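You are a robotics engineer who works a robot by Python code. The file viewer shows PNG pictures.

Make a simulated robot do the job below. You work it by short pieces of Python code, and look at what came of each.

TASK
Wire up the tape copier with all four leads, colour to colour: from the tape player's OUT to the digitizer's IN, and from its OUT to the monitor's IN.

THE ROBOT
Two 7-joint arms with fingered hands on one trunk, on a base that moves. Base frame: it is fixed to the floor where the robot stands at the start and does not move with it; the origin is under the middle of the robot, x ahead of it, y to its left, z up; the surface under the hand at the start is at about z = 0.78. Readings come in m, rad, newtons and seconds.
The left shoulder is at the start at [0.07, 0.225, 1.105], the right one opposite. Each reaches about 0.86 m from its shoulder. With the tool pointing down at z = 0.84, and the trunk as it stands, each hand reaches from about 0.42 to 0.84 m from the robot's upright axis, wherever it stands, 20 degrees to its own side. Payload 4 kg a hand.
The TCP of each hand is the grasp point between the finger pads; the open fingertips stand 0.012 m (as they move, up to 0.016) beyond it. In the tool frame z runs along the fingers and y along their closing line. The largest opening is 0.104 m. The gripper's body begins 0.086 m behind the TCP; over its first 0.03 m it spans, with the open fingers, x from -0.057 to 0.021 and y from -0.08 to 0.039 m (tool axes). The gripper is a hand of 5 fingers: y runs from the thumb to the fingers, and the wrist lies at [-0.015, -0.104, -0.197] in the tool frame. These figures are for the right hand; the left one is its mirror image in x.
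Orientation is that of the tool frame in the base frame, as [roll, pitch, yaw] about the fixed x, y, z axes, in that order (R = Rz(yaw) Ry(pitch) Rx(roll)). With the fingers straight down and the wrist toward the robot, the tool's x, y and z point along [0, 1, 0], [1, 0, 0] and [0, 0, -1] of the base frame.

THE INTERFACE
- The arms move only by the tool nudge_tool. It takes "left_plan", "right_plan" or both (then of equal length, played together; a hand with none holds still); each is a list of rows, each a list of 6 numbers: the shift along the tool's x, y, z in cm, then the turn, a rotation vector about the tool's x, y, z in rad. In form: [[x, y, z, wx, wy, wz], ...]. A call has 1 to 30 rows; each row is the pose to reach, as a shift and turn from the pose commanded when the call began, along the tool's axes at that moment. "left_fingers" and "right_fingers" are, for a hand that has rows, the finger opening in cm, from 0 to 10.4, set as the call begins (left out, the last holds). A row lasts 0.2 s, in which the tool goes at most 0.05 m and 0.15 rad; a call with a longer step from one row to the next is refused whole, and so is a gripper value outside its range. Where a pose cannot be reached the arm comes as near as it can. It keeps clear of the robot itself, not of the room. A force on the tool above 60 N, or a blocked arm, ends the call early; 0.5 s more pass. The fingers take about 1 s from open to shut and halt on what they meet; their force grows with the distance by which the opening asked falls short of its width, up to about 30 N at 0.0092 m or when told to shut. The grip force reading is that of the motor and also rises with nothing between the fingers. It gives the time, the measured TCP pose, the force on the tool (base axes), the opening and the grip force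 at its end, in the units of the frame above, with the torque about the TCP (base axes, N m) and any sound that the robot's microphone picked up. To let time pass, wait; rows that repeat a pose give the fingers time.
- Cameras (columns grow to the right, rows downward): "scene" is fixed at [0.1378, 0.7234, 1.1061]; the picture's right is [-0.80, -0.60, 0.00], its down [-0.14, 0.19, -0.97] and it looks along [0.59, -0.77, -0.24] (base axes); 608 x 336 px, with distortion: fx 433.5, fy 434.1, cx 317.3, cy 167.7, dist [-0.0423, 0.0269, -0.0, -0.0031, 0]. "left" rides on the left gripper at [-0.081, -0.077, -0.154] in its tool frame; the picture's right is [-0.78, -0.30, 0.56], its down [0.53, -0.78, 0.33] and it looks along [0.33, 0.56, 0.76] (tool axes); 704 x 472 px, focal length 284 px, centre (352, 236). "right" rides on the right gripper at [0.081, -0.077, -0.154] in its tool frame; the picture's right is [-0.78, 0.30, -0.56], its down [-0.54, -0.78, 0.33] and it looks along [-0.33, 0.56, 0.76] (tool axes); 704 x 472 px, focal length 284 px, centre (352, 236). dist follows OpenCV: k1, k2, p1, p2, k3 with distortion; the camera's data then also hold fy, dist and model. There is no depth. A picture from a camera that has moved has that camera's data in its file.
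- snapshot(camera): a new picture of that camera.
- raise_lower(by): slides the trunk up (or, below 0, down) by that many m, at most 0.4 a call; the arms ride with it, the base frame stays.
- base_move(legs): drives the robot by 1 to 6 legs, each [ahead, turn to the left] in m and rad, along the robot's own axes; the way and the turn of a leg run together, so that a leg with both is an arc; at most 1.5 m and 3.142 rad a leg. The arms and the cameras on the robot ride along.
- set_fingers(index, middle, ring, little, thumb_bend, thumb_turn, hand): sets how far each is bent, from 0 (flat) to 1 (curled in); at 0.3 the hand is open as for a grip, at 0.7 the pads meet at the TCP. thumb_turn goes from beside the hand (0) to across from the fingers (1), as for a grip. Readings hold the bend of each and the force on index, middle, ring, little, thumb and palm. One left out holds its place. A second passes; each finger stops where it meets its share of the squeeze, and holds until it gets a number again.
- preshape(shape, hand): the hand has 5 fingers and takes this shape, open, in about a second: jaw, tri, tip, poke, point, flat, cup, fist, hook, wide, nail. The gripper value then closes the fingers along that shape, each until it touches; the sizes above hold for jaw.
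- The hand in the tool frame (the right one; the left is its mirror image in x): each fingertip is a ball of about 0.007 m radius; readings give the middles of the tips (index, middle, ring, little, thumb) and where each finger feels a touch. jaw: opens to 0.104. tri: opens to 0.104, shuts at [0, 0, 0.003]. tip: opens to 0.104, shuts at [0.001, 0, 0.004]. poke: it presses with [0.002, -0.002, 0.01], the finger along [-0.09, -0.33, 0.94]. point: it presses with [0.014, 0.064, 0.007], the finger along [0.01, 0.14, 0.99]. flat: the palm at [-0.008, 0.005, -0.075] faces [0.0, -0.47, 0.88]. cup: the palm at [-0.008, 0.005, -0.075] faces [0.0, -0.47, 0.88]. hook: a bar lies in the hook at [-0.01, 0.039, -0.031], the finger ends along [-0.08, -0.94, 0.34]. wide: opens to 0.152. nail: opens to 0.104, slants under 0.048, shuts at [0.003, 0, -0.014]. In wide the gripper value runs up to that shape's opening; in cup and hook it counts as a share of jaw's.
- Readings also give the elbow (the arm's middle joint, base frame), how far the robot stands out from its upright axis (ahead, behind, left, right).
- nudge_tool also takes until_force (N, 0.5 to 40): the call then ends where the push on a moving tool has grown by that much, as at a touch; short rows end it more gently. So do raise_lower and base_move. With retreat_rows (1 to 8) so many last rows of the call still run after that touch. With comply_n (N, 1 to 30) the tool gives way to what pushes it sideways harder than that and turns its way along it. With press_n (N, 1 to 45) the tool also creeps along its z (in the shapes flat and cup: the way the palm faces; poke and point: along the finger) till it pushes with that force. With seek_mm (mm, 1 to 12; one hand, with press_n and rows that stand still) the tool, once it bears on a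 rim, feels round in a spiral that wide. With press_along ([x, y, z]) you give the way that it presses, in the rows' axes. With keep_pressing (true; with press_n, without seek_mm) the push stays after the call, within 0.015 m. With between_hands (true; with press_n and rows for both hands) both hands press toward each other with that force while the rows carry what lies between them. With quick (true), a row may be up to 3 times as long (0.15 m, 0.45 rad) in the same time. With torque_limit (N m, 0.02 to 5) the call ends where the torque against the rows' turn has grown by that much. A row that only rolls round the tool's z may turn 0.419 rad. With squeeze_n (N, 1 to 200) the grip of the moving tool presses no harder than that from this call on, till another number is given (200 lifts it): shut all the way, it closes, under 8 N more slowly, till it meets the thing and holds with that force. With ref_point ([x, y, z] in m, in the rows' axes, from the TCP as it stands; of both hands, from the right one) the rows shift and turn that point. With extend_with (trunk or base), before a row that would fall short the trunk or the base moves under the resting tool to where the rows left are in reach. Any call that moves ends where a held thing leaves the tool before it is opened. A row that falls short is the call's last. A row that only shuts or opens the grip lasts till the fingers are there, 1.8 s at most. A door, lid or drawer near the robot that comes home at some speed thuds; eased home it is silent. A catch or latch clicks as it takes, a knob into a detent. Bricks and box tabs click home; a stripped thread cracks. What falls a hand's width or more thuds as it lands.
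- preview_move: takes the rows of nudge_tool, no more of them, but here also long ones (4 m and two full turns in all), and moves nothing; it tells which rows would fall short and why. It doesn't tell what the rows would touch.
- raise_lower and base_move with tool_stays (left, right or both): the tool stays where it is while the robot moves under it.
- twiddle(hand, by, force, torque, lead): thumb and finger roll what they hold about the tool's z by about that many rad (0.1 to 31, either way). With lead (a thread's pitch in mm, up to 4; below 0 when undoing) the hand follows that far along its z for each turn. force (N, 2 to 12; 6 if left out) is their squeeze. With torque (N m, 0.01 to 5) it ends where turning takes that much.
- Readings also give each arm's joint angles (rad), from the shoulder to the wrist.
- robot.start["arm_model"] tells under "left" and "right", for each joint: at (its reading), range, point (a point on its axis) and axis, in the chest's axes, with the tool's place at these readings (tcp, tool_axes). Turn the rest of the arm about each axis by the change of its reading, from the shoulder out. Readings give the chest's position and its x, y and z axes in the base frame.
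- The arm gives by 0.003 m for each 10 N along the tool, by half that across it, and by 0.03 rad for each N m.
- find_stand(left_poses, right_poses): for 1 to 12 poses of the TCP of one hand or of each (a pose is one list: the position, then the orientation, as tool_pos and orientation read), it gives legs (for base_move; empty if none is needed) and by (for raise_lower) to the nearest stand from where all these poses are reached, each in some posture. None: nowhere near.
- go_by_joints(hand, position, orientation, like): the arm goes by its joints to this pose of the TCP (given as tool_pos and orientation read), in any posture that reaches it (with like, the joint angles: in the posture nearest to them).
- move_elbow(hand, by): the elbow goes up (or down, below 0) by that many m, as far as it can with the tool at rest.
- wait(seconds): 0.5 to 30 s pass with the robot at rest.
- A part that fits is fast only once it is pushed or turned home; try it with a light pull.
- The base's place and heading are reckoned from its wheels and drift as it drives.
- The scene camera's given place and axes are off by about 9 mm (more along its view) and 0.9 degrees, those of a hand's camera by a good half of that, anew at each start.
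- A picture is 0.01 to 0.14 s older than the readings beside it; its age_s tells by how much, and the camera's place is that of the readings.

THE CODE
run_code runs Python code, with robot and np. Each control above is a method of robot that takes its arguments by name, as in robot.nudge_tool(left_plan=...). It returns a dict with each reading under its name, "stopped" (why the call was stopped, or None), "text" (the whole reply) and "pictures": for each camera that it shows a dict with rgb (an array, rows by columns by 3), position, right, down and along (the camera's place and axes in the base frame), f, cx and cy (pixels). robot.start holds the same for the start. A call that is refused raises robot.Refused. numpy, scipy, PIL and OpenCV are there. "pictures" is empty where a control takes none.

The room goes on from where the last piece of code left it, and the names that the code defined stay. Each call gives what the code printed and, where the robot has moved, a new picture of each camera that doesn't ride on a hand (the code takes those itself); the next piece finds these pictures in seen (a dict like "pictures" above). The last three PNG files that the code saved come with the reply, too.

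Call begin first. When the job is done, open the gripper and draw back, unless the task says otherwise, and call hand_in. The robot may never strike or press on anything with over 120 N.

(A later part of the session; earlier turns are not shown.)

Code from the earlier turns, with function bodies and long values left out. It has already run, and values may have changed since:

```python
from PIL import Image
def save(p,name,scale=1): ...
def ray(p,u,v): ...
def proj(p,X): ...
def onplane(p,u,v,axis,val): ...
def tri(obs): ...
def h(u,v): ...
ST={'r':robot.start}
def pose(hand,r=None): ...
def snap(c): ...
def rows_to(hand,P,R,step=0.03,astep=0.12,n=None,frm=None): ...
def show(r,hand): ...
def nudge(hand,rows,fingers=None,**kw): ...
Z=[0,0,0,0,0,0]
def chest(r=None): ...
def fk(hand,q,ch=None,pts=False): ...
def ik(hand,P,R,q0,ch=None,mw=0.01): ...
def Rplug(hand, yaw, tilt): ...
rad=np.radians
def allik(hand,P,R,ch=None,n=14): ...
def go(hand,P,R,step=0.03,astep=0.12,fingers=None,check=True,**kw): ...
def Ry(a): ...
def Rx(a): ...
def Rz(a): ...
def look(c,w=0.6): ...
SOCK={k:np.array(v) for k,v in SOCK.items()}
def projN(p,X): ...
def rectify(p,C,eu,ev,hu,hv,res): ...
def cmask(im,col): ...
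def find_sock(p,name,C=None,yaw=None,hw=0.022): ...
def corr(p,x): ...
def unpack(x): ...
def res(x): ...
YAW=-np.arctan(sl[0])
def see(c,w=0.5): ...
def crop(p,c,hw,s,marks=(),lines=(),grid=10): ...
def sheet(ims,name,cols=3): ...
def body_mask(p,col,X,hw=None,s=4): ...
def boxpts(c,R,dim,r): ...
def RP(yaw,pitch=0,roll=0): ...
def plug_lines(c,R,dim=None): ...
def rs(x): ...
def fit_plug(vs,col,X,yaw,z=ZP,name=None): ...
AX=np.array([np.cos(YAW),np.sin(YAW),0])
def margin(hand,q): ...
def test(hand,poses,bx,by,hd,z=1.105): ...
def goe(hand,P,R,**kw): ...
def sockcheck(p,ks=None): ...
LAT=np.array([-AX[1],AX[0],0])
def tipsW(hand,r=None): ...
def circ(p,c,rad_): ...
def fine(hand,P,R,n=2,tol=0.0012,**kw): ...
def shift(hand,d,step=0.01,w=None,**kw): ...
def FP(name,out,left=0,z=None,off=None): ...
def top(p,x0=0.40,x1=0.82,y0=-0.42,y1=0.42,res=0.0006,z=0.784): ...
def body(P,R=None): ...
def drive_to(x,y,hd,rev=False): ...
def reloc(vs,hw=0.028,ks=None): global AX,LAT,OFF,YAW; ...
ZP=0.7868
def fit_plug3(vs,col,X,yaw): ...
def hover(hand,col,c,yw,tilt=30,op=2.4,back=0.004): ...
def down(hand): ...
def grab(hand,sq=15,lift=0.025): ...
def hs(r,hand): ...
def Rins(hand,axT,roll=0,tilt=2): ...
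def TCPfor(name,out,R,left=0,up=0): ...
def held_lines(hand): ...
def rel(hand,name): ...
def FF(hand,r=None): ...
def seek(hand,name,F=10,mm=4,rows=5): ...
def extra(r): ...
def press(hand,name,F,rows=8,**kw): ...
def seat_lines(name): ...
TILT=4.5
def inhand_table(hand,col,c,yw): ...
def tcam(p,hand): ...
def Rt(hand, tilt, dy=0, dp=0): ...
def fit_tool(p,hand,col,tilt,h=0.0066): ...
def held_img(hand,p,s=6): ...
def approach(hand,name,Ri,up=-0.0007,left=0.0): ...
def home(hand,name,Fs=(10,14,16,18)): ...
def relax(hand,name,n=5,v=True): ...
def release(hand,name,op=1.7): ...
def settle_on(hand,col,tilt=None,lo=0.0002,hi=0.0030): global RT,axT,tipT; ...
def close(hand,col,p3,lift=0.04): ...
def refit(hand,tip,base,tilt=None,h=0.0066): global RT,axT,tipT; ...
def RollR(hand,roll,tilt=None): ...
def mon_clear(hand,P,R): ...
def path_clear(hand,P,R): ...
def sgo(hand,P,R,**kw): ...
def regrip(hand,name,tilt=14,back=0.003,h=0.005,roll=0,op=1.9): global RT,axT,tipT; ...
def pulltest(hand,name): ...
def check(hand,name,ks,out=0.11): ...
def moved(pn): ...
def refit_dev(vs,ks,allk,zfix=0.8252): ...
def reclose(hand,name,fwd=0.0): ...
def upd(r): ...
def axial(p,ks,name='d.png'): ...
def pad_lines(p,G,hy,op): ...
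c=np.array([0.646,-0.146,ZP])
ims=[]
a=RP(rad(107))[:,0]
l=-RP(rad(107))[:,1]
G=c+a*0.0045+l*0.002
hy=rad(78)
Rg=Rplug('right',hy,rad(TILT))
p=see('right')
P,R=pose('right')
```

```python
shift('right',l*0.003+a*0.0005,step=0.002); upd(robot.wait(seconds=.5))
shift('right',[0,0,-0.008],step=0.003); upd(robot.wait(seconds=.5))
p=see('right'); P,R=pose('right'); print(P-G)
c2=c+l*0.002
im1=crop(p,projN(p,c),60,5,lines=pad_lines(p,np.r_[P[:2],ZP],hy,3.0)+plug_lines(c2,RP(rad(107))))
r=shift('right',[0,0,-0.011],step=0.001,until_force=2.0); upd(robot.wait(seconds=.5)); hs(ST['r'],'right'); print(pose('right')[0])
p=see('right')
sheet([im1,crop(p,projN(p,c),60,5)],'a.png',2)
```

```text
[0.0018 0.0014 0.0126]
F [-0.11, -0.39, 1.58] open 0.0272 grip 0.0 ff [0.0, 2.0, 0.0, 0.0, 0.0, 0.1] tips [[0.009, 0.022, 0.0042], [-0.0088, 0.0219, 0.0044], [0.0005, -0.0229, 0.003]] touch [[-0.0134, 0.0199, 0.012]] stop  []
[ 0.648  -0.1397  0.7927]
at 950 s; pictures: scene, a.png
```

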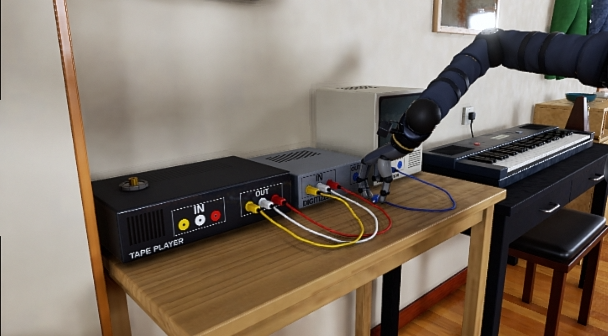

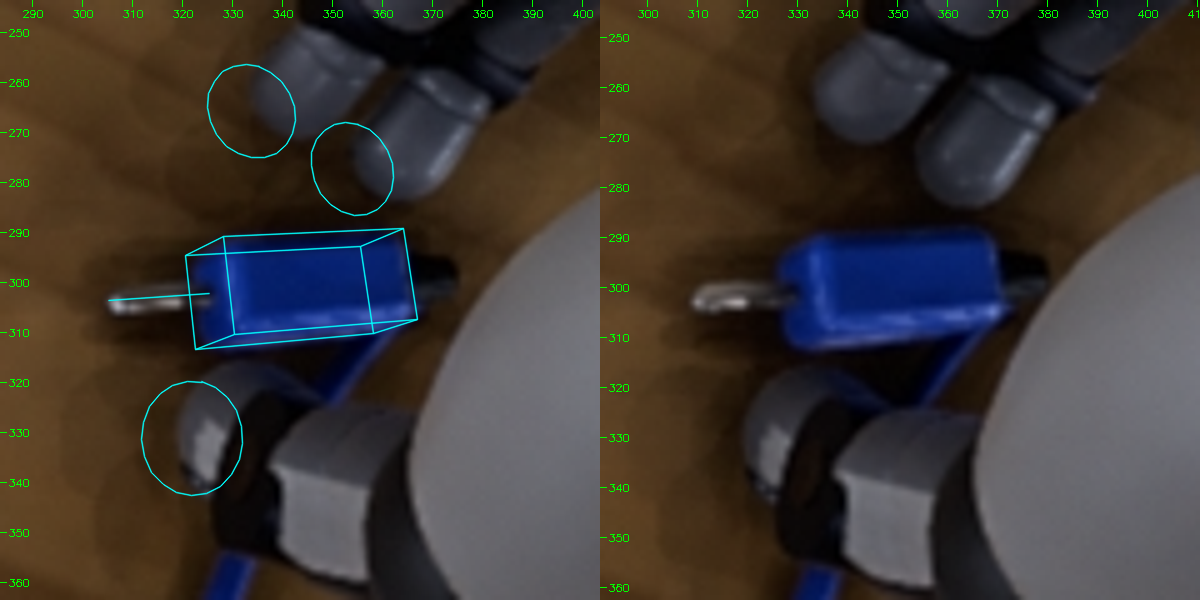

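```python
shift('right',[0,0,0.001]-a*0.001,step=0.001)
r=nudge('right',[Z]*5,fingers=2.1); hs(r,'right'); p1=see('right')
r=nudge('right',[Z]*6,fingers=0,squeeze_n=5); hs(r,'right'); p2=see('right')
sheet([crop(q,(350,295),60,5) for q in (p1,p2)],'a.png',2)
```

```text
F [-0.05, 0.09, 0.41] open 0.0166 grip 0.1 ff [0.0, 0.3, 0.1, 0.0, 0.0, 0.1] tips [[0.0083, 0.0147, 0.0045], [-0.0077, 0.0164, 0.0039], [-0.0002, -0.0143, 0.0022]] touch [[-0.013, 0.0139, 0.0114]] stop  []
F [0.11, 0.14, 0.25] open 0.0095 grip 5.3 ff [2.3, 1.7, 0.0, 0.1, 4.1, 0.0] tips [[0.0091, 0.0103, 0.0031], [-0.0089, 0.0118, 0.0038], [0.0004, -0.0135, 0.0029]] touch [[0.008, 0.0051, 0.004], [-0.0096, 0.0054, 0.0043], [0.0001, -0.0076, 0.0033]] stop  []
at 955 s; pictures: scene, a.png
```

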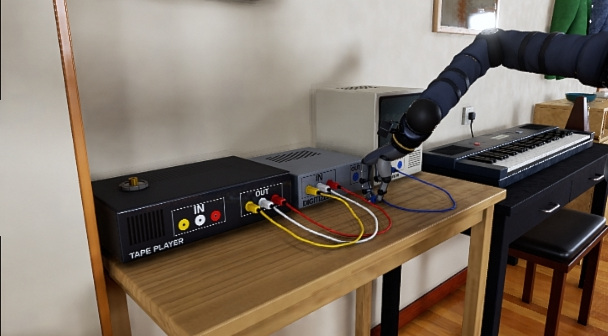

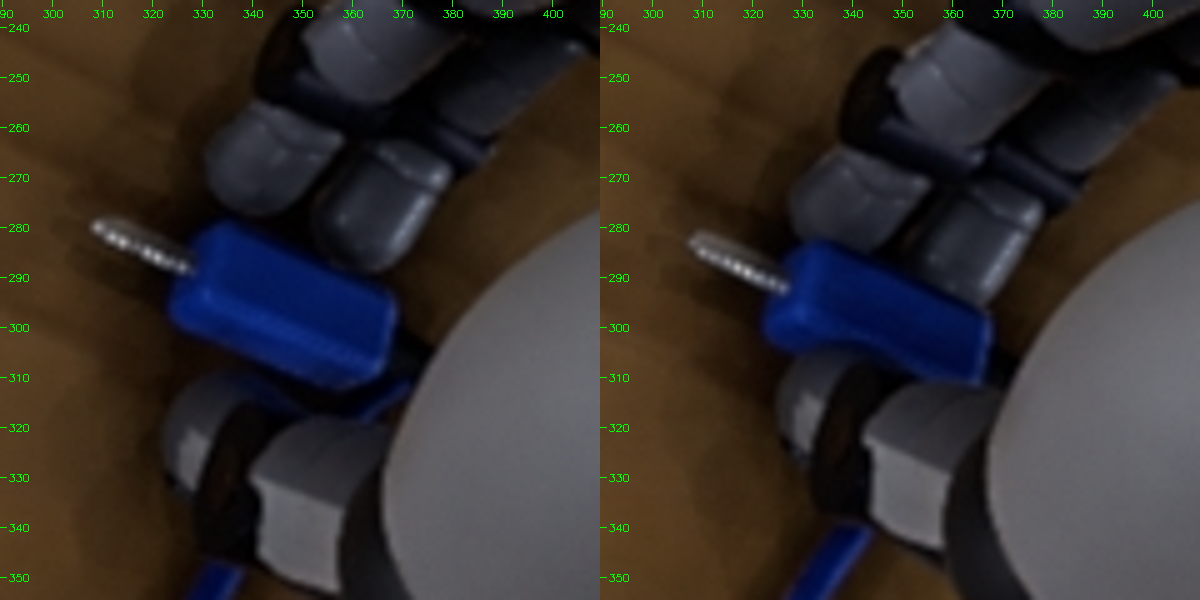

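```python
print(fit_tool(p2,'right','B',TILT)[2])
r=nudge('right',[Z]*3,squeeze_n=10); hs(r,'right')
shift('right',[0,0,0.006],step=0.003)
P,R=pose('right')
Pn=P-AX*0.018-LAT*0.004; Rn=Rplug('right',rad(20),rad(TILT))
print('clear',path_clear('right',Pn,Rn))
sgo('right',Pn,Rn,step=0.004,astep=0.06,until_force=5); hs(ST['r'],'right')
p=see('right'); save(p,'a.png',2)
```

```text
plug ahead/left mm [-3.2  0.4] yaw 8.0 fit 0.99
[-0.0032  0.0004  0.1399]
F [0.35, -0.09, 0.14] open 0.0097 grip 10.2 ff [5.3, 4.2, 0.0, 0.0, 9.6, 0.1] tips [[0.0091, 0.0103, 0.0031], [-0.0084, 0.0122, 0.0027], [-0.0009, -0.0134, 0.0024]] touch [[0.0083, 0.004, 0.0041], [-0.009, 0.0076, 0.0036], [0.0004, -0.0077, 0.0019]] stop  []
clear 0.106
F [-0.6, 0.2, -0.3] open 0.0088 grip 9.9 ff [5.6, 3.7, 0.0, 0.0, 9.3, 0.0] tips [[0.0085, 0.0098, 0.004], [-0.0073, 0.0111, 0.0029], [0.0002, -0.0124, 0.0033]] touch [[0.0073, 0.0052, 0.0039], [-0.0088, 0.0053, 0.0034], [0.0013, -0.0071, 0.0032]] stop  []
at 961 s; pictures: scene, a.png
```

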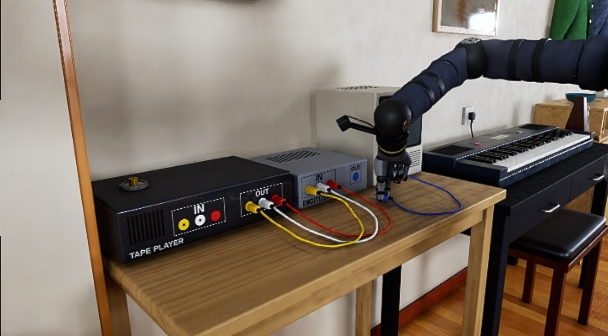

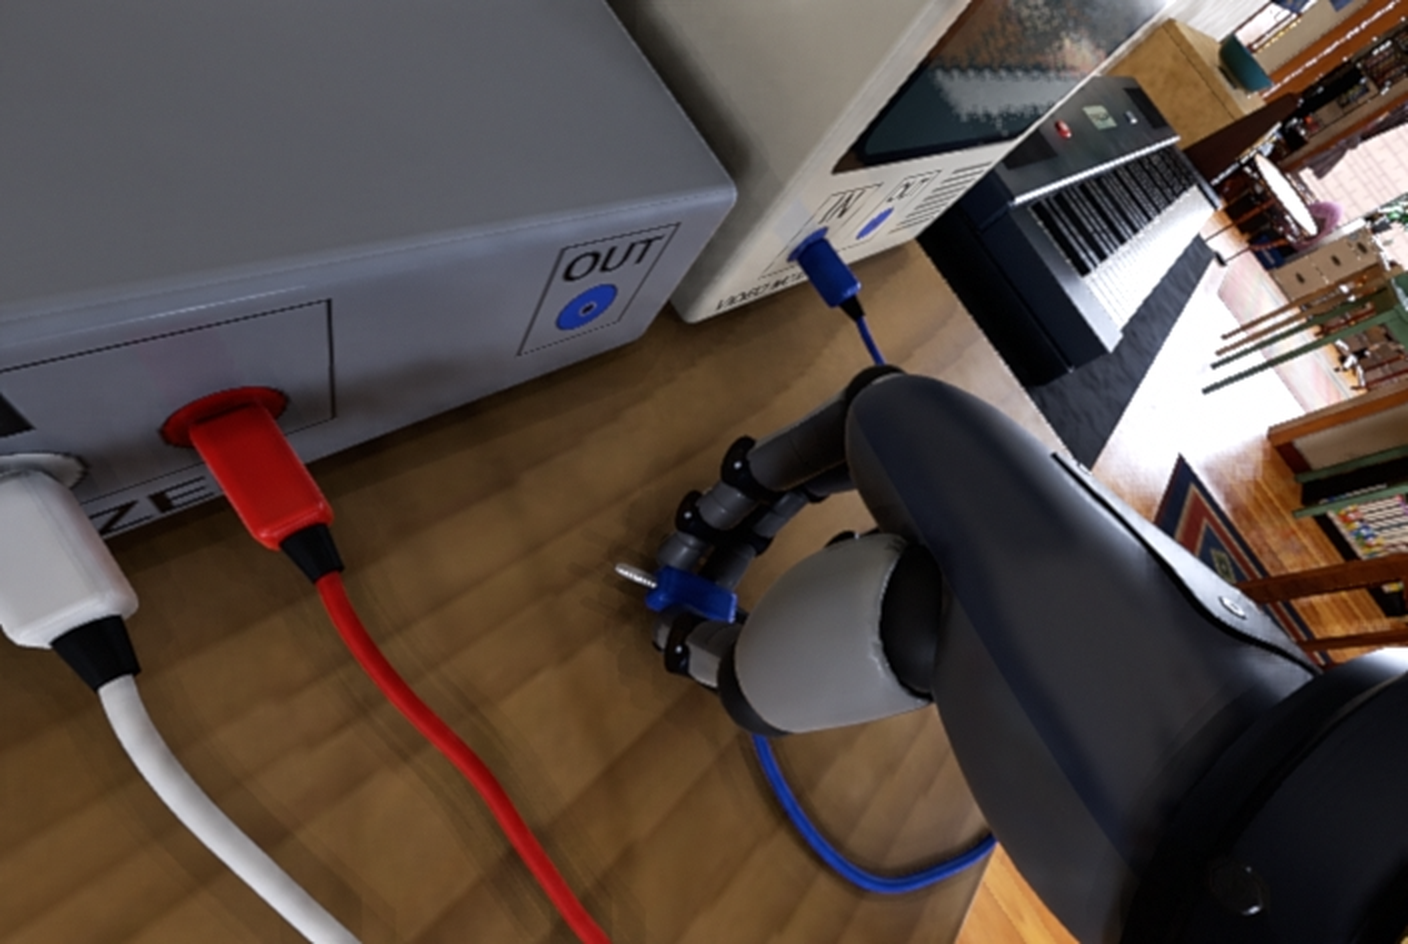

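```python
r=shift('right',[0,0,-0.010],step=0.001,until_force=1.8); upd(robot.wait(seconds=.5)); hs(ST['r'],'right'); print(pose('right')[0])
r=nudge('right',[Z]*5,fingers=2.4); hs(r,'right')
shift('right',[0,0,0.002],step=0.001)
p=see('right'); cT,RT,x=fit_tool(p,'right','B',TILT)
P,R=pose('right'); B=R@Rt('right',TILT)
shift('right',B[:,0]*(x[0]-0.002)*np.array([1,1,0])+B[:,1]*x[1]*np.array([1,1,0]),step=0.002)
shift('right',[0,0,-0.005],step=0.001,until_force=1.8)
p3=see('right',0.5); cT,RT,x=fit_tool(p3,'right','B',TILT); tipT=cT+RT[:,0]*0.028; axT=RT[:,0]
hs(ST['r'],'right'); print(pose('right')[0])
sheet([crop(p,(350,295),45,6),held_img('right',p3)],'a.png',2)
```

```text
F [-0.17, -0.16, 0.67] open 0.0089 grip 10.1 ff [5.2, 4.0, 0.0, 0.0, 9.2, 0.0] tips [[0.0085, 0.0098, 0.004], [-0.0073, 0.0111, 0.0029], [0.0002, -0.0124, 0.0033]] touch [[0.0081, 0.0048, 0.0047], [-0.0089, 0.0057, 0.003], [0.0002, -0.0066, 0.0028]] stop  []
[ 0.6297 -0.143   0.7925]
F [0.03, 0.37, 1.26] open 0.0239 grip 0.1 ff [0.0, 1.9, 0.0, 0.0, 0.0, 0.0] tips [[0.0092, 0.0192, 0.0039], [-0.008, 0.0206, 0.0038], [-0.0006, -0.0199, 0.0023]] touch [[-0.0126, 0.0192, 0.0118]] stop  []
  plug ahead/left mm [-4.2  1.4] yaw 3.5 fit 0.55
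  plug ahead/left mm [ 2.4 -0.7] yaw 4.9 fit 0.53
F [0.18, -0.19, 0.66] open 0.0239 grip 0.0 ff [0.0, 0.3, 0.1, 0.0, 0.0, 0.1] tips [[0.0092, 0.0192, 0.0039], [-0.0088, 0.0189, 0.0046], [-0.0006, -0.0199, 0.0023]] touch [[-0.0135, 0.017, 0.0122]] stop  []
[ 0.6247 -0.1429  0.7932]
at 970 s; pictures: scene, a.png
```

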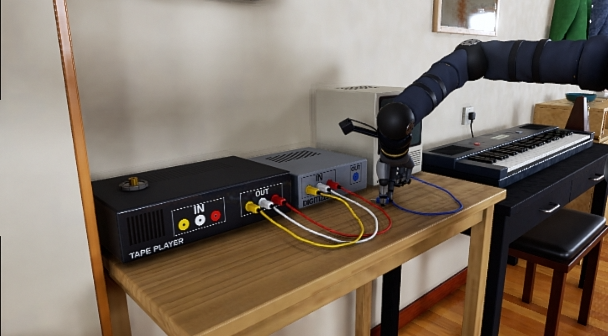

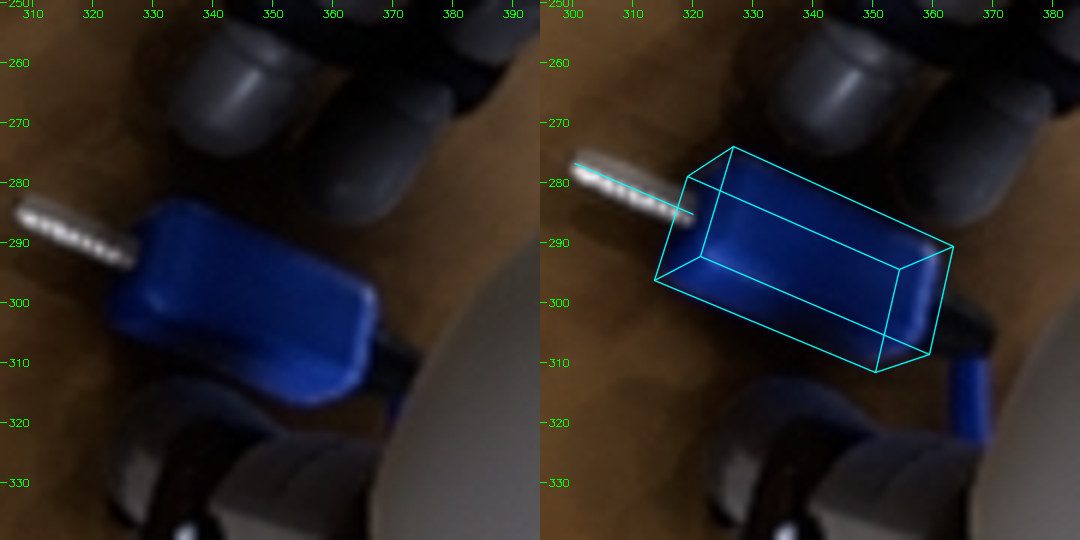

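```python
shift('right',[0,0,-0.0006],step=0.001)
close('right','B',p3,lift=0.04)
print(tipT,axT)
```

```text
F [0.36, 0.14, 1.22] open 0.0066 grip 6.1 ff [3.8, 3.0, 0.1, 0.1, 6.6, 0.0] tips [[0.0095, 0.0086, 0.0038], [-0.0082, 0.0116, 0.0044], [0.0004, -0.014, 0.0033]] touch [[0.0089, 0.0037, 0.0041], [-0.008, 0.0053, 0.004], [-0.0007, -0.0084, 0.0038]] stop  []
F [0.15, -0.12, 1.25] open 0.0067 grip 15.8 ff [8.7, 7.4, 0.1, 0.0, 15.7, 0.0] tips [[0.0095, 0.0086, 0.0038], [-0.0091, 0.0106, 0.0044], [0.0003, -0.0132, 0.0022]] touch [[0.0086, 0.0044, 0.0033], [-0.0092, 0.0062, 0.004], [-0.0002, -0.0081, 0.0034]] stop  []
F [0.7, 0.3, 0.7] open 0.0067 grip 16.0 ff [8.5, 7.1, 0.0, 0.0, 15.7, 0.0] tips [[0.0095, 0.0086, 0.0038], [-0.0091, 0.0106, 0.0044], [0.0003, -0.0132, 0.0022]] touch [[0.0086, 0.0052, 0.0038], [-0.0089, 0.0053, 0.003], [-0.0001, -0.0086, 0.0027]] stop  []
[ 0.0297 -0.0017  0.009 ] [ 0.9933 -0.0853  0.0782]
at 976 s; pictures: scene, b.png
```

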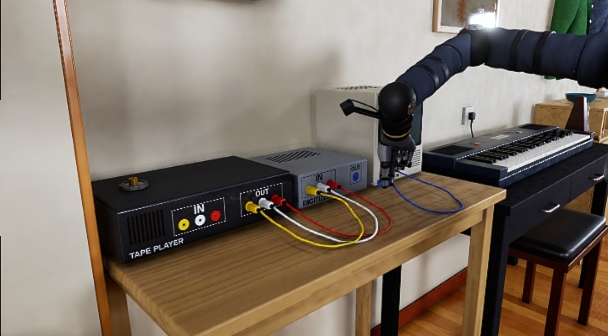

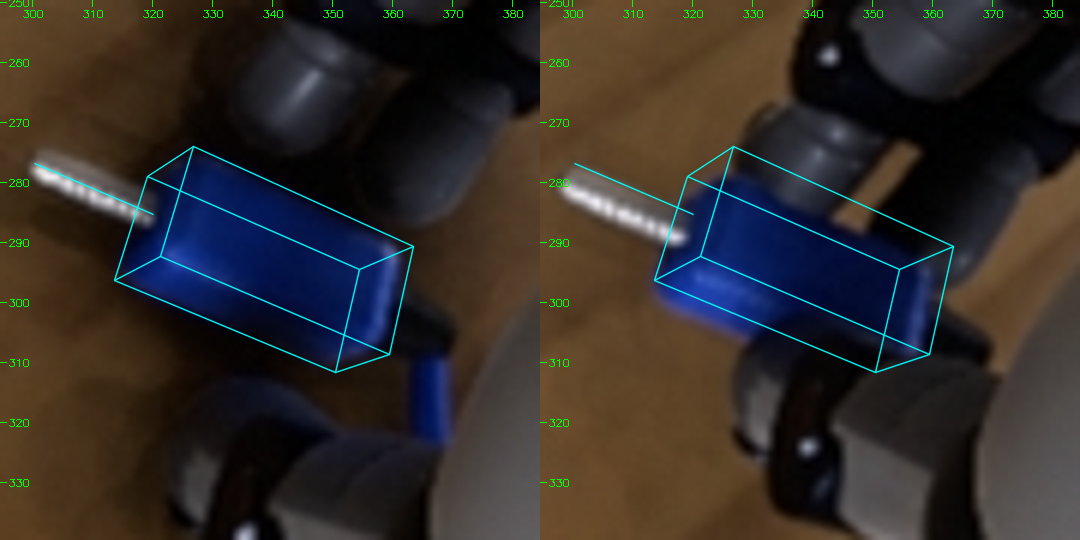

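```python
refit('right',np.array((298.6,279.6)),np.array((319.0,288.3)))
Ri=Rins('right',axT,tilt=TILT)
print(path_clear('right',TCPfor('dgB',-0.014,Ri),Ri))
sgo('right',TCPfor('dgB',0.055,Ri,up=0.003),Ri,step=0.008,astep=0.08)
sgo('right',TCPfor('dgB',0.035,Ri,up=0.0),Ri,step=0.006)
upd(robot.wait(seconds=.5)); p=see('right'); print(rel('right','dgB'))
Image.fromarray(held_img('right',p)).save('b.png')
Image.fromarray(crop(p,projN(p,SOCK['dgB']),60,6,marks=[SOCK['dgB']])).save('c.png')
```

```text
refit [2.6 1. ] 6.1 [ 0.19  0.23 -0.13 -0.37  0.49] [ 0.0298 -0.004   0.009 ]
0.074
[-35.9  -0.1  -1.4]
at 980 s; pictures: scene, b.png, c.png
```

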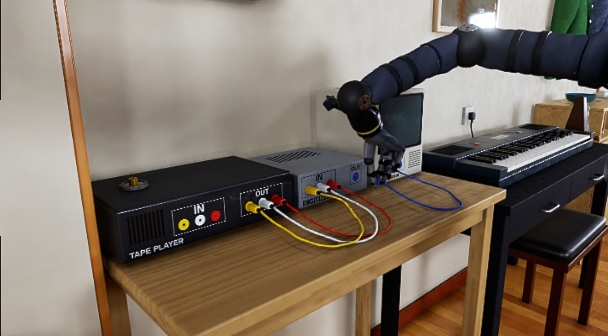

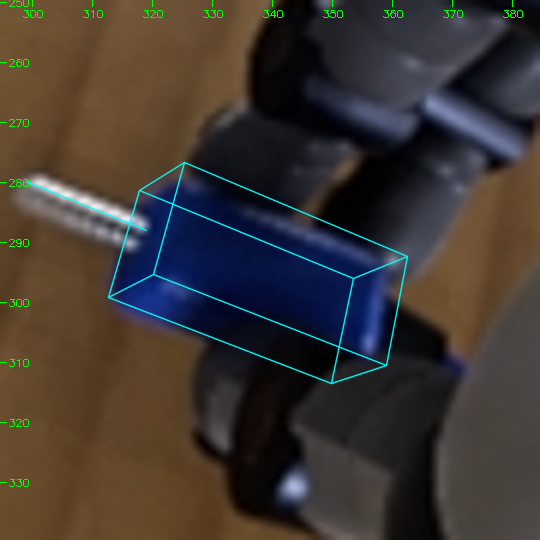

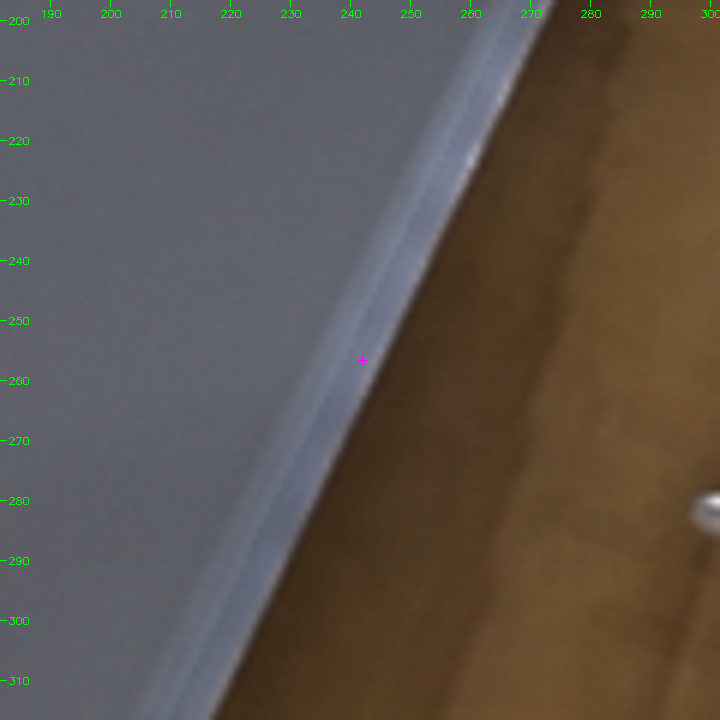

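```python
refit('right',np.array((297.9,280.5)),np.array((318.3,288.7)))
Ri=Rins('right',axT,tilt=TILT)
sgo('right',TCPfor('dgB',0.10,Ri,up=0.0),Ri,step=0.01)
upd(robot.wait(seconds=.5)); p=see('right'); print(rel('right','dgB'))
o=sockcheck(p,['dgB'])
Image.fromarray(crop(p,projN(p,SOCK['dgB']),50,7,marks=[SOCK['dgB']])).save('c.png')
Image.fromarray(held_img('right',p)).save('b.png')
```

```text
refit [2.9 1.1] 7.5 [ 0.1   0.21 -0.02 -0.37  0.54] [ 0.03   -0.0047  0.009 ]
  go: right err [-0.0015 -0.0013  0.0025] 0.01 None
[-101.1   -1.8    2.7]
dgB D 19.7 offset mm (left,up) 1.1 1.6
at 983 s; pictures: scene, c.png, b.png
```

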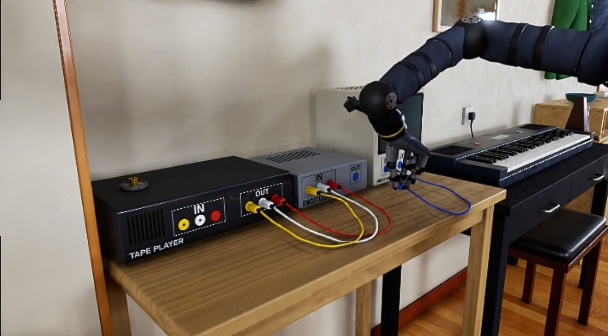

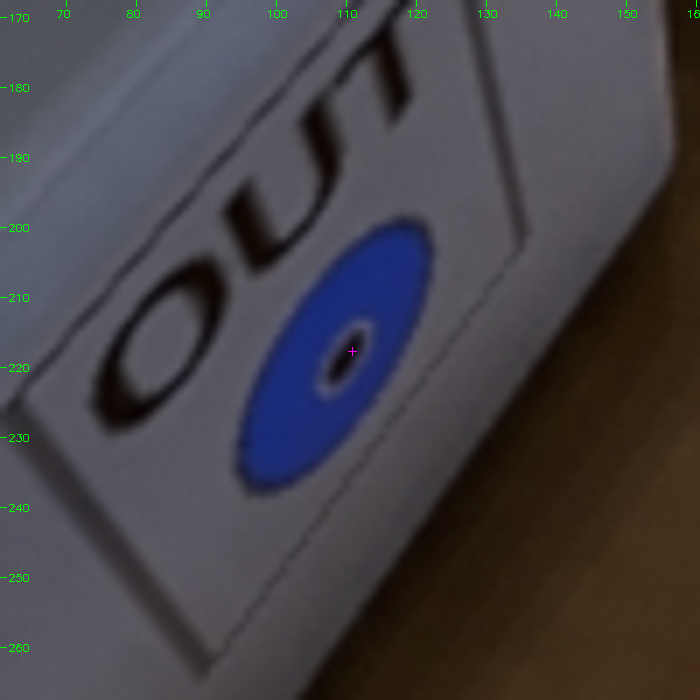

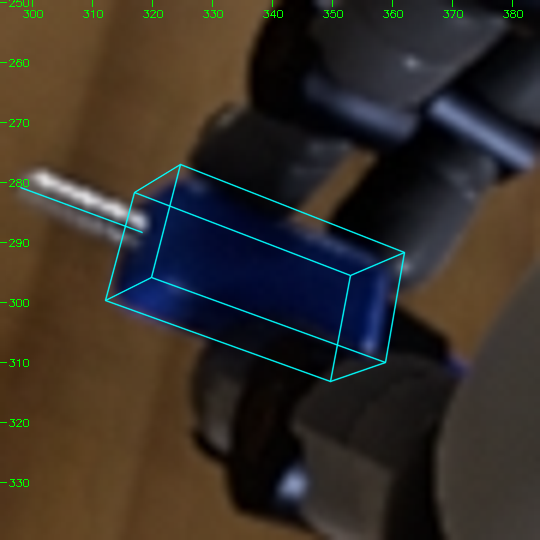

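```python
refit('right',np.array((298.3,280.1)),np.array((318.6,288.5)))
Ri=Rins('right',axT,tilt=TILT)
sgo('right',TCPfor('dgB',0.04,Ri,up=0.0),Ri,step=0.01)
approach('right','dgB',Ri,up=-0.0007,left=0.0007)
p=see('right'); Image.fromarray(held_img('right',p)).save('b.png')
```

```text
refit [2.7 1. ] 6.9 [ 0.09  0.2  -0.02 -0.35  0.52] [ 0.0299 -0.0044  0.009 ]
approach [array([-10.8,   3.3,   0.1]), array([-9. ,  3. ,  0.3]), array([-7.3,  2.7,  1. ])] [-0.1 -0.5  0.1]
touch [ 3.7  0.5 -1.2] [-0.4  0.2 -0.2] True []
F [-0.33, 0.27, -0.2] open 0.0065 grip 15.8 ff [8.6, 7.3, 0.1, 0.0, 16.7, 0.1] tips [[0.0086, 0.0089, 0.0042], [-0.009, 0.011, 0.0035], [-0.0013, -0.0132, 0.0026]] touch [[0.0067, 0.0041, 0.0043], [-0.0108, 0.0056, 0.0048], [0.0001, -0.0087, 0.003]] stop  []
at 996 s; pictures: scene, b.png
```

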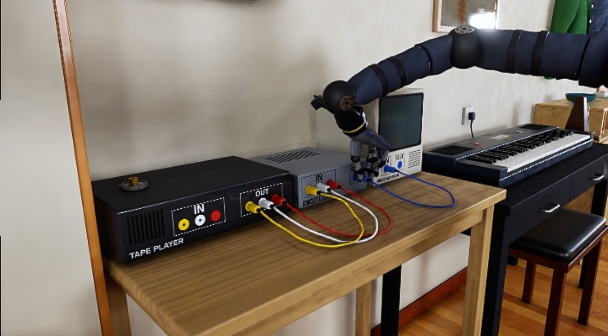

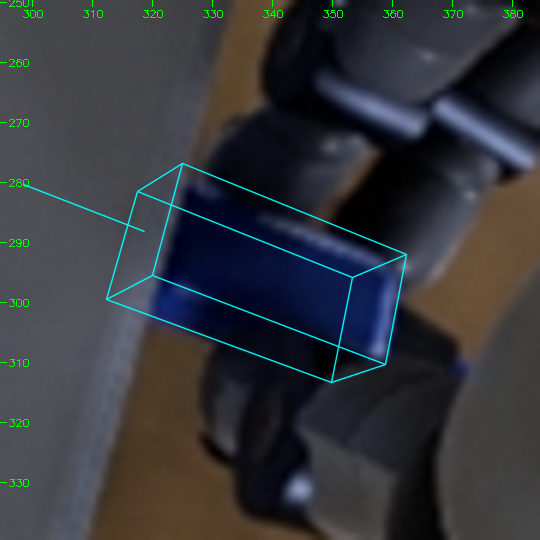

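```python
nudge('right',[Z]*2,squeeze_n=19)
r=press('right','dgB',7)
p=see('right'); Image.fromarray(held_img('right',p)).save('b.png')
```

```text
press 7 [ 7.7 -0.3 -0.2] [-3.8 -0.2  0.2] T [-0.01, -0.01, 0.0] []
F [-3.81, 0.44, 0.19] open 0.0053 grip 19.2 ff [10.2, 8.8, 0.0, 0.0, 18.4, 0.1] tips [[0.0112, 0.0073, 0.0039], [-0.0081, 0.0092, 0.0033], [0.0001, -0.013, 0.0026]] touch [[0.0088, 0.004, 0.004], [-0.0077, 0.006, 0.004], [0.0, -0.0081, 0.0036]] stop  []
at 999 s; pictures: scene, b.png
```

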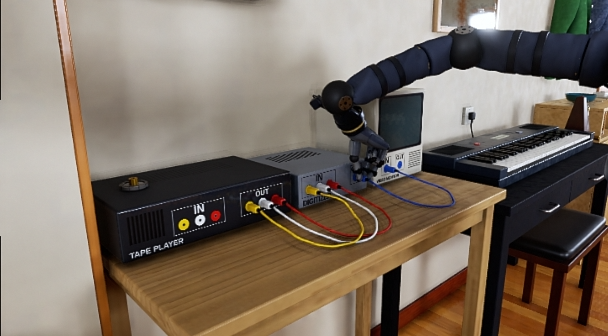

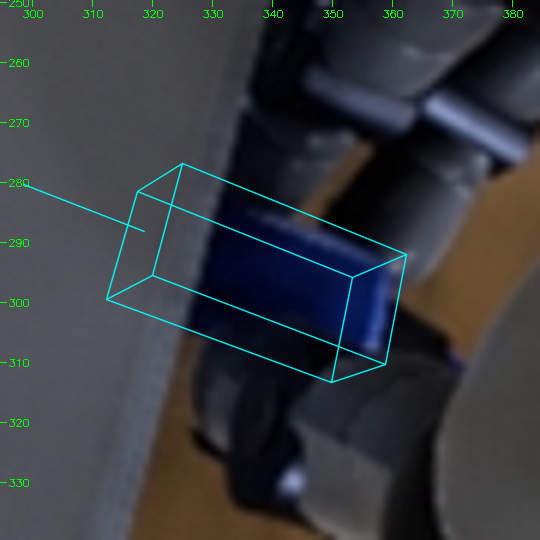

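```python
sn=home('right','dgB',(10,12,14)); print(sn)
p=see('right'); Image.fromarray(held_img('right',p)).save('b.png')
```

```text
press 10 [ 8.9  0.8 -0.9] [-8.3 -0.4  0.1] T [-0.01, 0.04, 0.03] []
F [-8.23, 0.97, 0.07] open 0.0061 grip 18.9 ff [10.8, 9.4, 0.0, 0.1, 20.1, 0.1] tips [[0.0087, 0.0077, 0.0038], [-0.0103, 0.0099, 0.004], [0.0001, -0.013, 0.0026]] touch [[0.0097, 0.0039, 0.0038], [-0.0105, 0.0066, 0.0023], [-0.0006, -0.0083, 0.003]] stop  []
   >>> heard: snap at 1003.4
press 12 [13.5  0.1 -0.6] [-8.5  0.5  0.5] T [0.0, 0.03, 0.04] ['heard: snap']
F [-8.32, 1.91, 0.52] open 0.0062 grip 19.1 ff [10.5, 9.6, 0.1, 0.0, 20.4, 0.1] tips [[0.0087, 0.0077, 0.0038], [-0.01, 0.0096, 0.0032], [-0.001, -0.0127, 0.0029]] touch [[0.0081, 0.0031, 0.004], [-0.0097, 0.0056, 0.0032], [0.0002, -0.0078, 0.0025]] stop  ['heard: snap']
True
at 1004 s; pictures: scene, b.png
```

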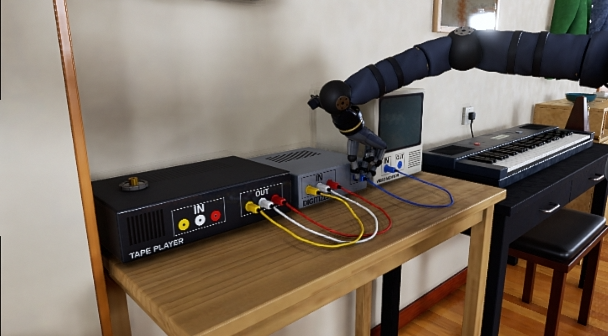

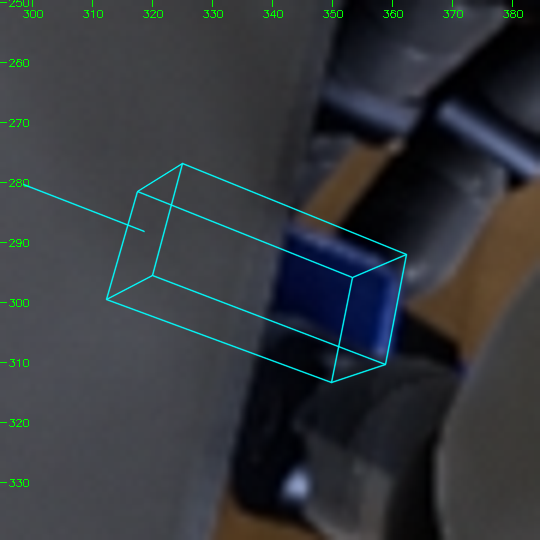

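```python
relax('right','dgB'); pulltest('right','dgB'); relax('right','dgB',n=2)
release('right','dgB',op=1.9)
p=check('right','dgB',['dgB'],out=0.095); axial(p,['dgB']); moved(see('scene'))
```

```text
relax [13.5  0.1 -0.6] [-9.6  0.7  0.4]
  relax [13.4  0.1 -0.5] [-6.6 -0.1 -1. ]
  relax [13.2  0.1 -0.5] [-5.1 -0.1 -0.4]
  relax [13.1 -0.2 -0.1] [-1.8  1.8  1.8]
  relax [13.  -0.2  0. ] [-0.8  0.4  0. ]
  pull [12.9  0.9 -1.8] [ 2.8 -0.7  0.7] []
  relax [13.2  1.  -1.8] [ 1.2 -0.6  0.5]
F [0.52, -0.38, 0.16] open 0.0184 grip 0.0 ff [0.0, 0.0, 0.0, 0.0, 0.0, 0.0] tips [[0.0071, 0.0158, 0.0042], [-0.0088, 0.0158, 0.0041], [0.0002, -0.018, 0.0028]] touch [] stop  []
[]
F [0.5, -0.2, 0.7] open 0.0184 grip 0.0 ff [0.0, 0.0, 0.0, 0.1, 0.1, 0.1] tips [[0.0071, 0.0158, 0.0042], [-0.0088, 0.0158, 0.0041], [0.0002, -0.018, 0.0028]] touch [] stop  []
F [-0.5, 0.6, -0.3] open 0.0184 grip 0.1 ff [0.1, 0.1, 0.0, 0.0, 0.1, 0.0] tips [[0.0071, 0.0158, 0.0042], [-0.0088, 0.0158, 0.0041], [0.0002, -0.018, 0.0028]] touch [] stop  []
tape 0.96 [ 0.09 -0.16]
dg top 0.84 [-0.39 -0.34]
dg front 0.82 [-1.66  0.29]
monitor 0.35 [-0.83  1.02]
table 1.0 [0.01 0.02]
at 1019 s; pictures: scene, a.png, d.png
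```

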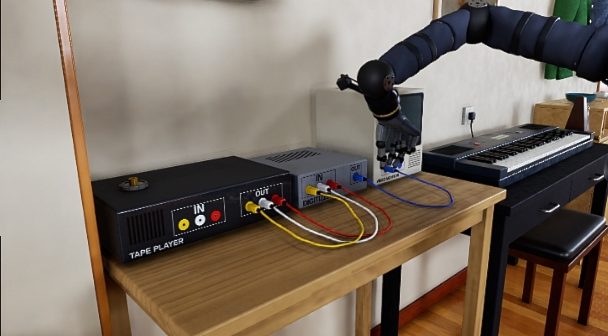

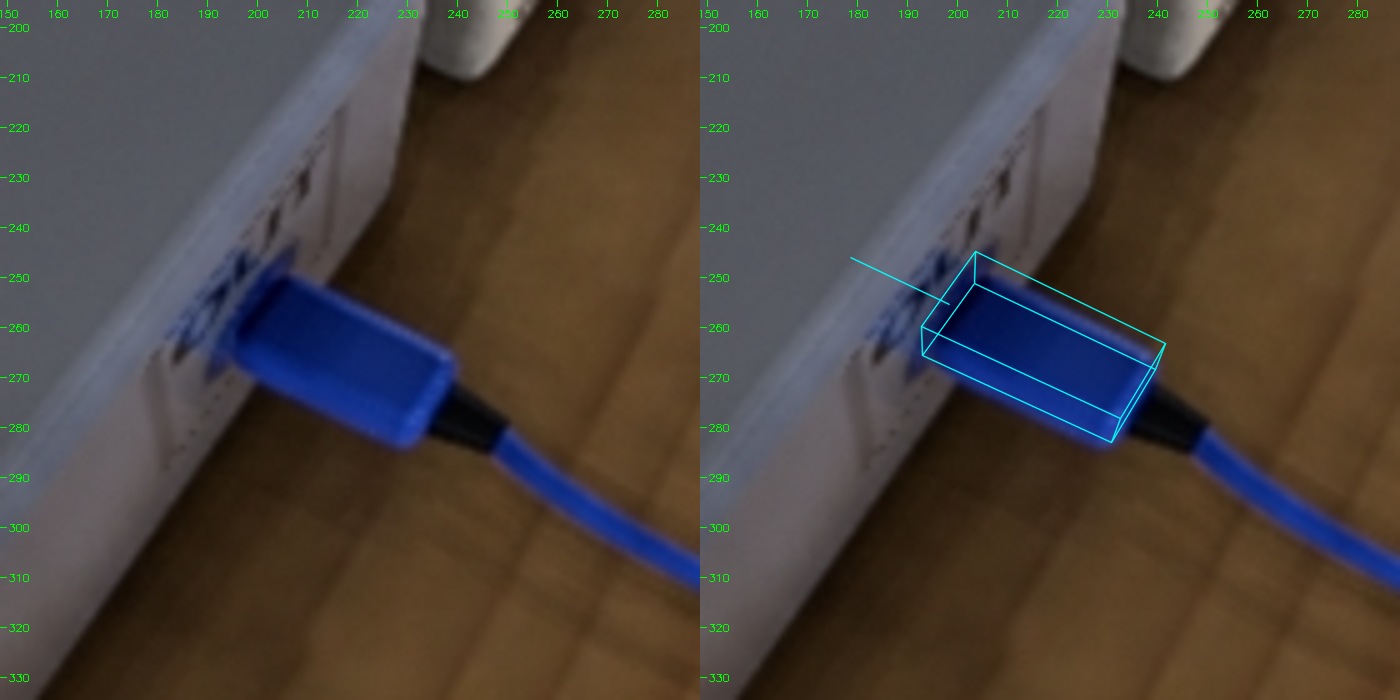

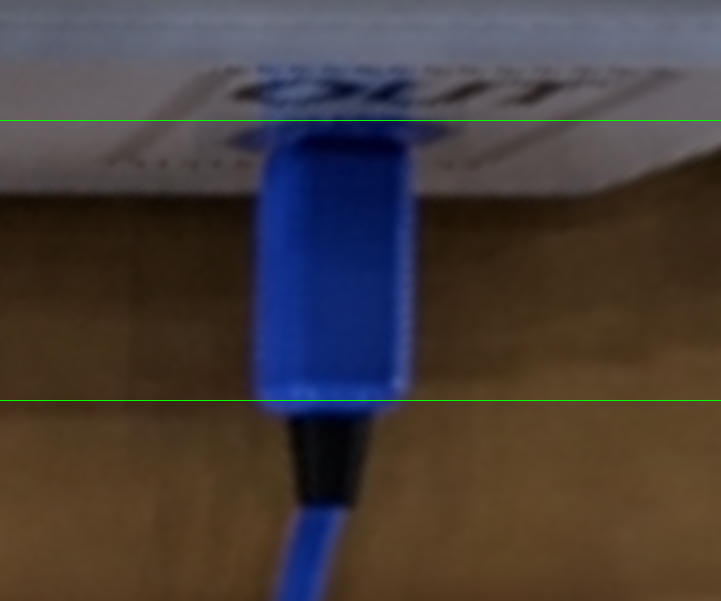

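```python
R=Rplug('right',rad(15),rad(TILT+4))
sgo('right',FP('dgB',0.085,-0.075,0.885),R,step=0.015)
p=see('right'); save(p,'a.png',2)
C=SOCK['moB']-AX*.015
Image.fromarray(np.hstack([crop(p,projN(p,C),50,7),crop(p,projN(p,C),50,7,lines=seat_lines('moB'))])).save('b.png')
print((p['position']-SOCK['moB'])@np.c_[AX,LAT,[0,0,1]])
```

```text
[-0.0623  0.1308  0.2211]
at 1021 s; pictures: scene, a.png, b.png
```

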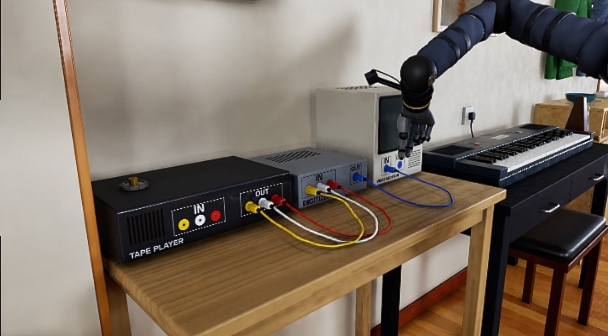

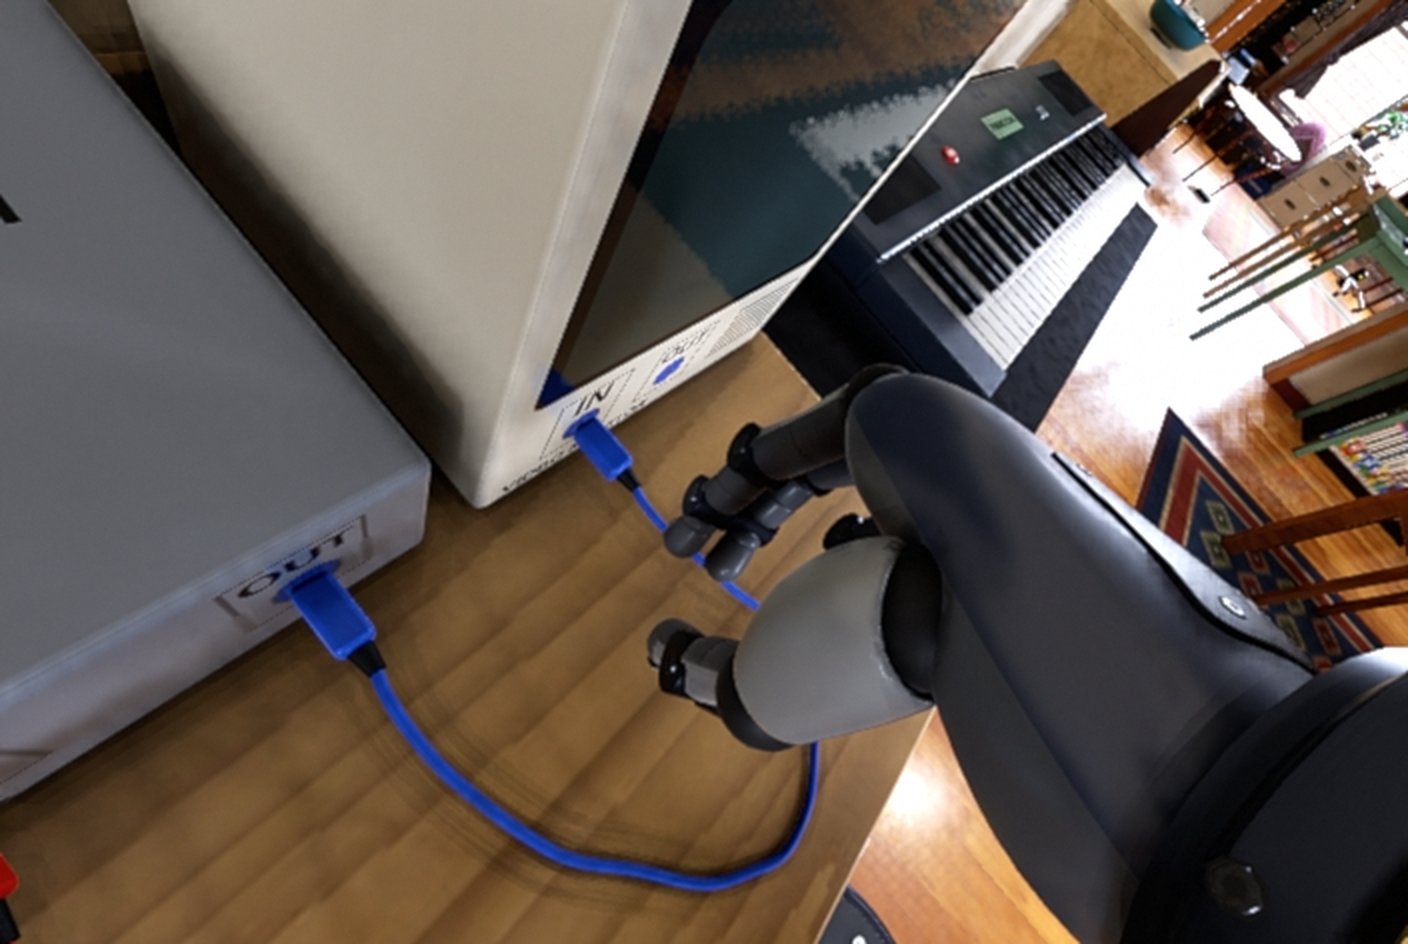

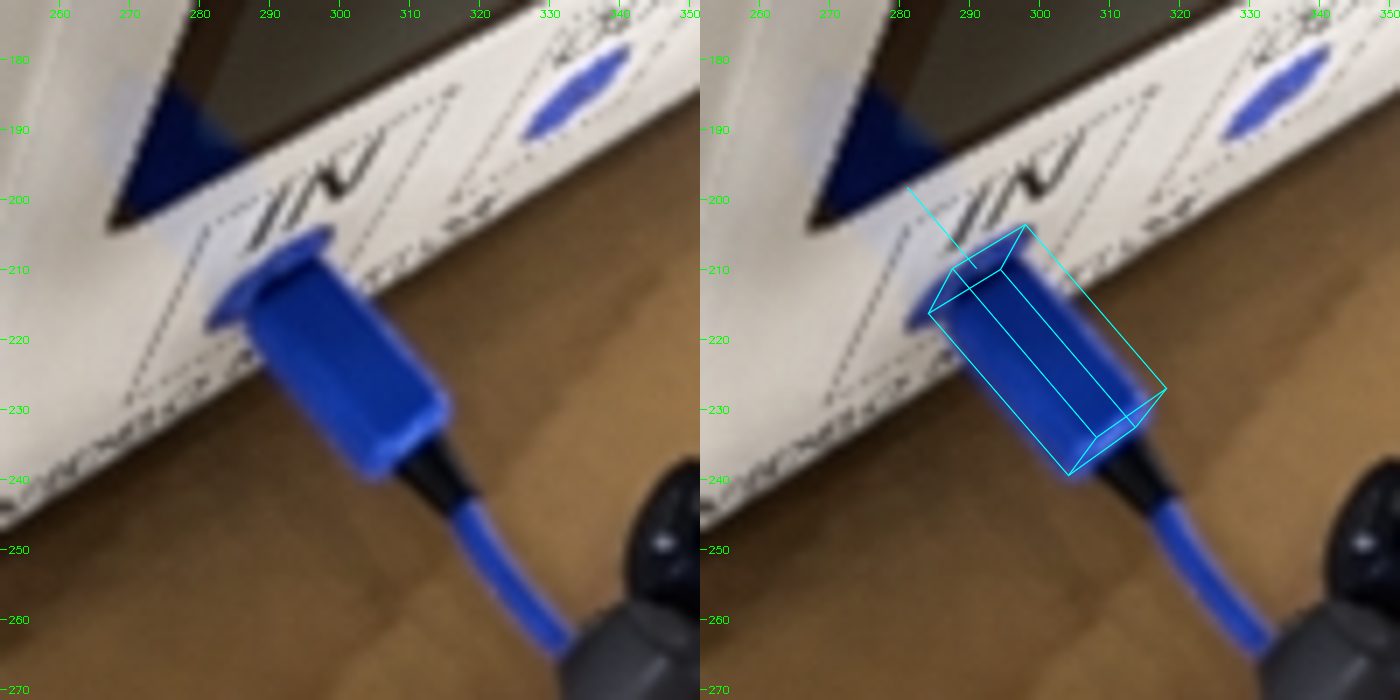

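```python
R=Rplug('right',YAW,rad(TILT+4))
sgo('right',FP('dgB',0.10,0.0,0.885),R,step=0.015)
sgo('right',FP('dgW',0.095,-0.03,0.885),R,step=0.015)
p=see('right'); axial(p,['dgY','dgW','dgR'],'d.png')
try:
    sgo('right',FP('tpW',0.10,-0.05,0.90),Rplug('right',YAW+rad(10),rad(TILT+4)),step=0.015)
except Exception as e: print(e)
p2=see('right'); axial(p2,['tpY','tpW','tpR'],'e.png'); save(p2,'a.png',2)
```

```text
PREVIEW: right hand would fall short: row 10 (row 10: joint 2, 6 at its end (1 is at the shoulder); short by 0.017 m and 0.017 rad; no clear posture reaches the last pose from here; it does with the base 0.1 m ahead and 0.0 to the left; it does with the tool turned by [0.192, -0.192, 0.035] rad about the base axes; with extend_with the robot looks for a place from which the rows are in reach)
right fingertips at the last pose, as now bent (base frame): [[0.663, 0.062, 0.898], [0.646, 0.062, 0.895], [0.621, 0.085, 0.952], [0.61, 0.087, 0.955], [0.655, 0.096, 0.897]]
short
at 1025 s; pictures: scene, d.png, e.png, a.png
```

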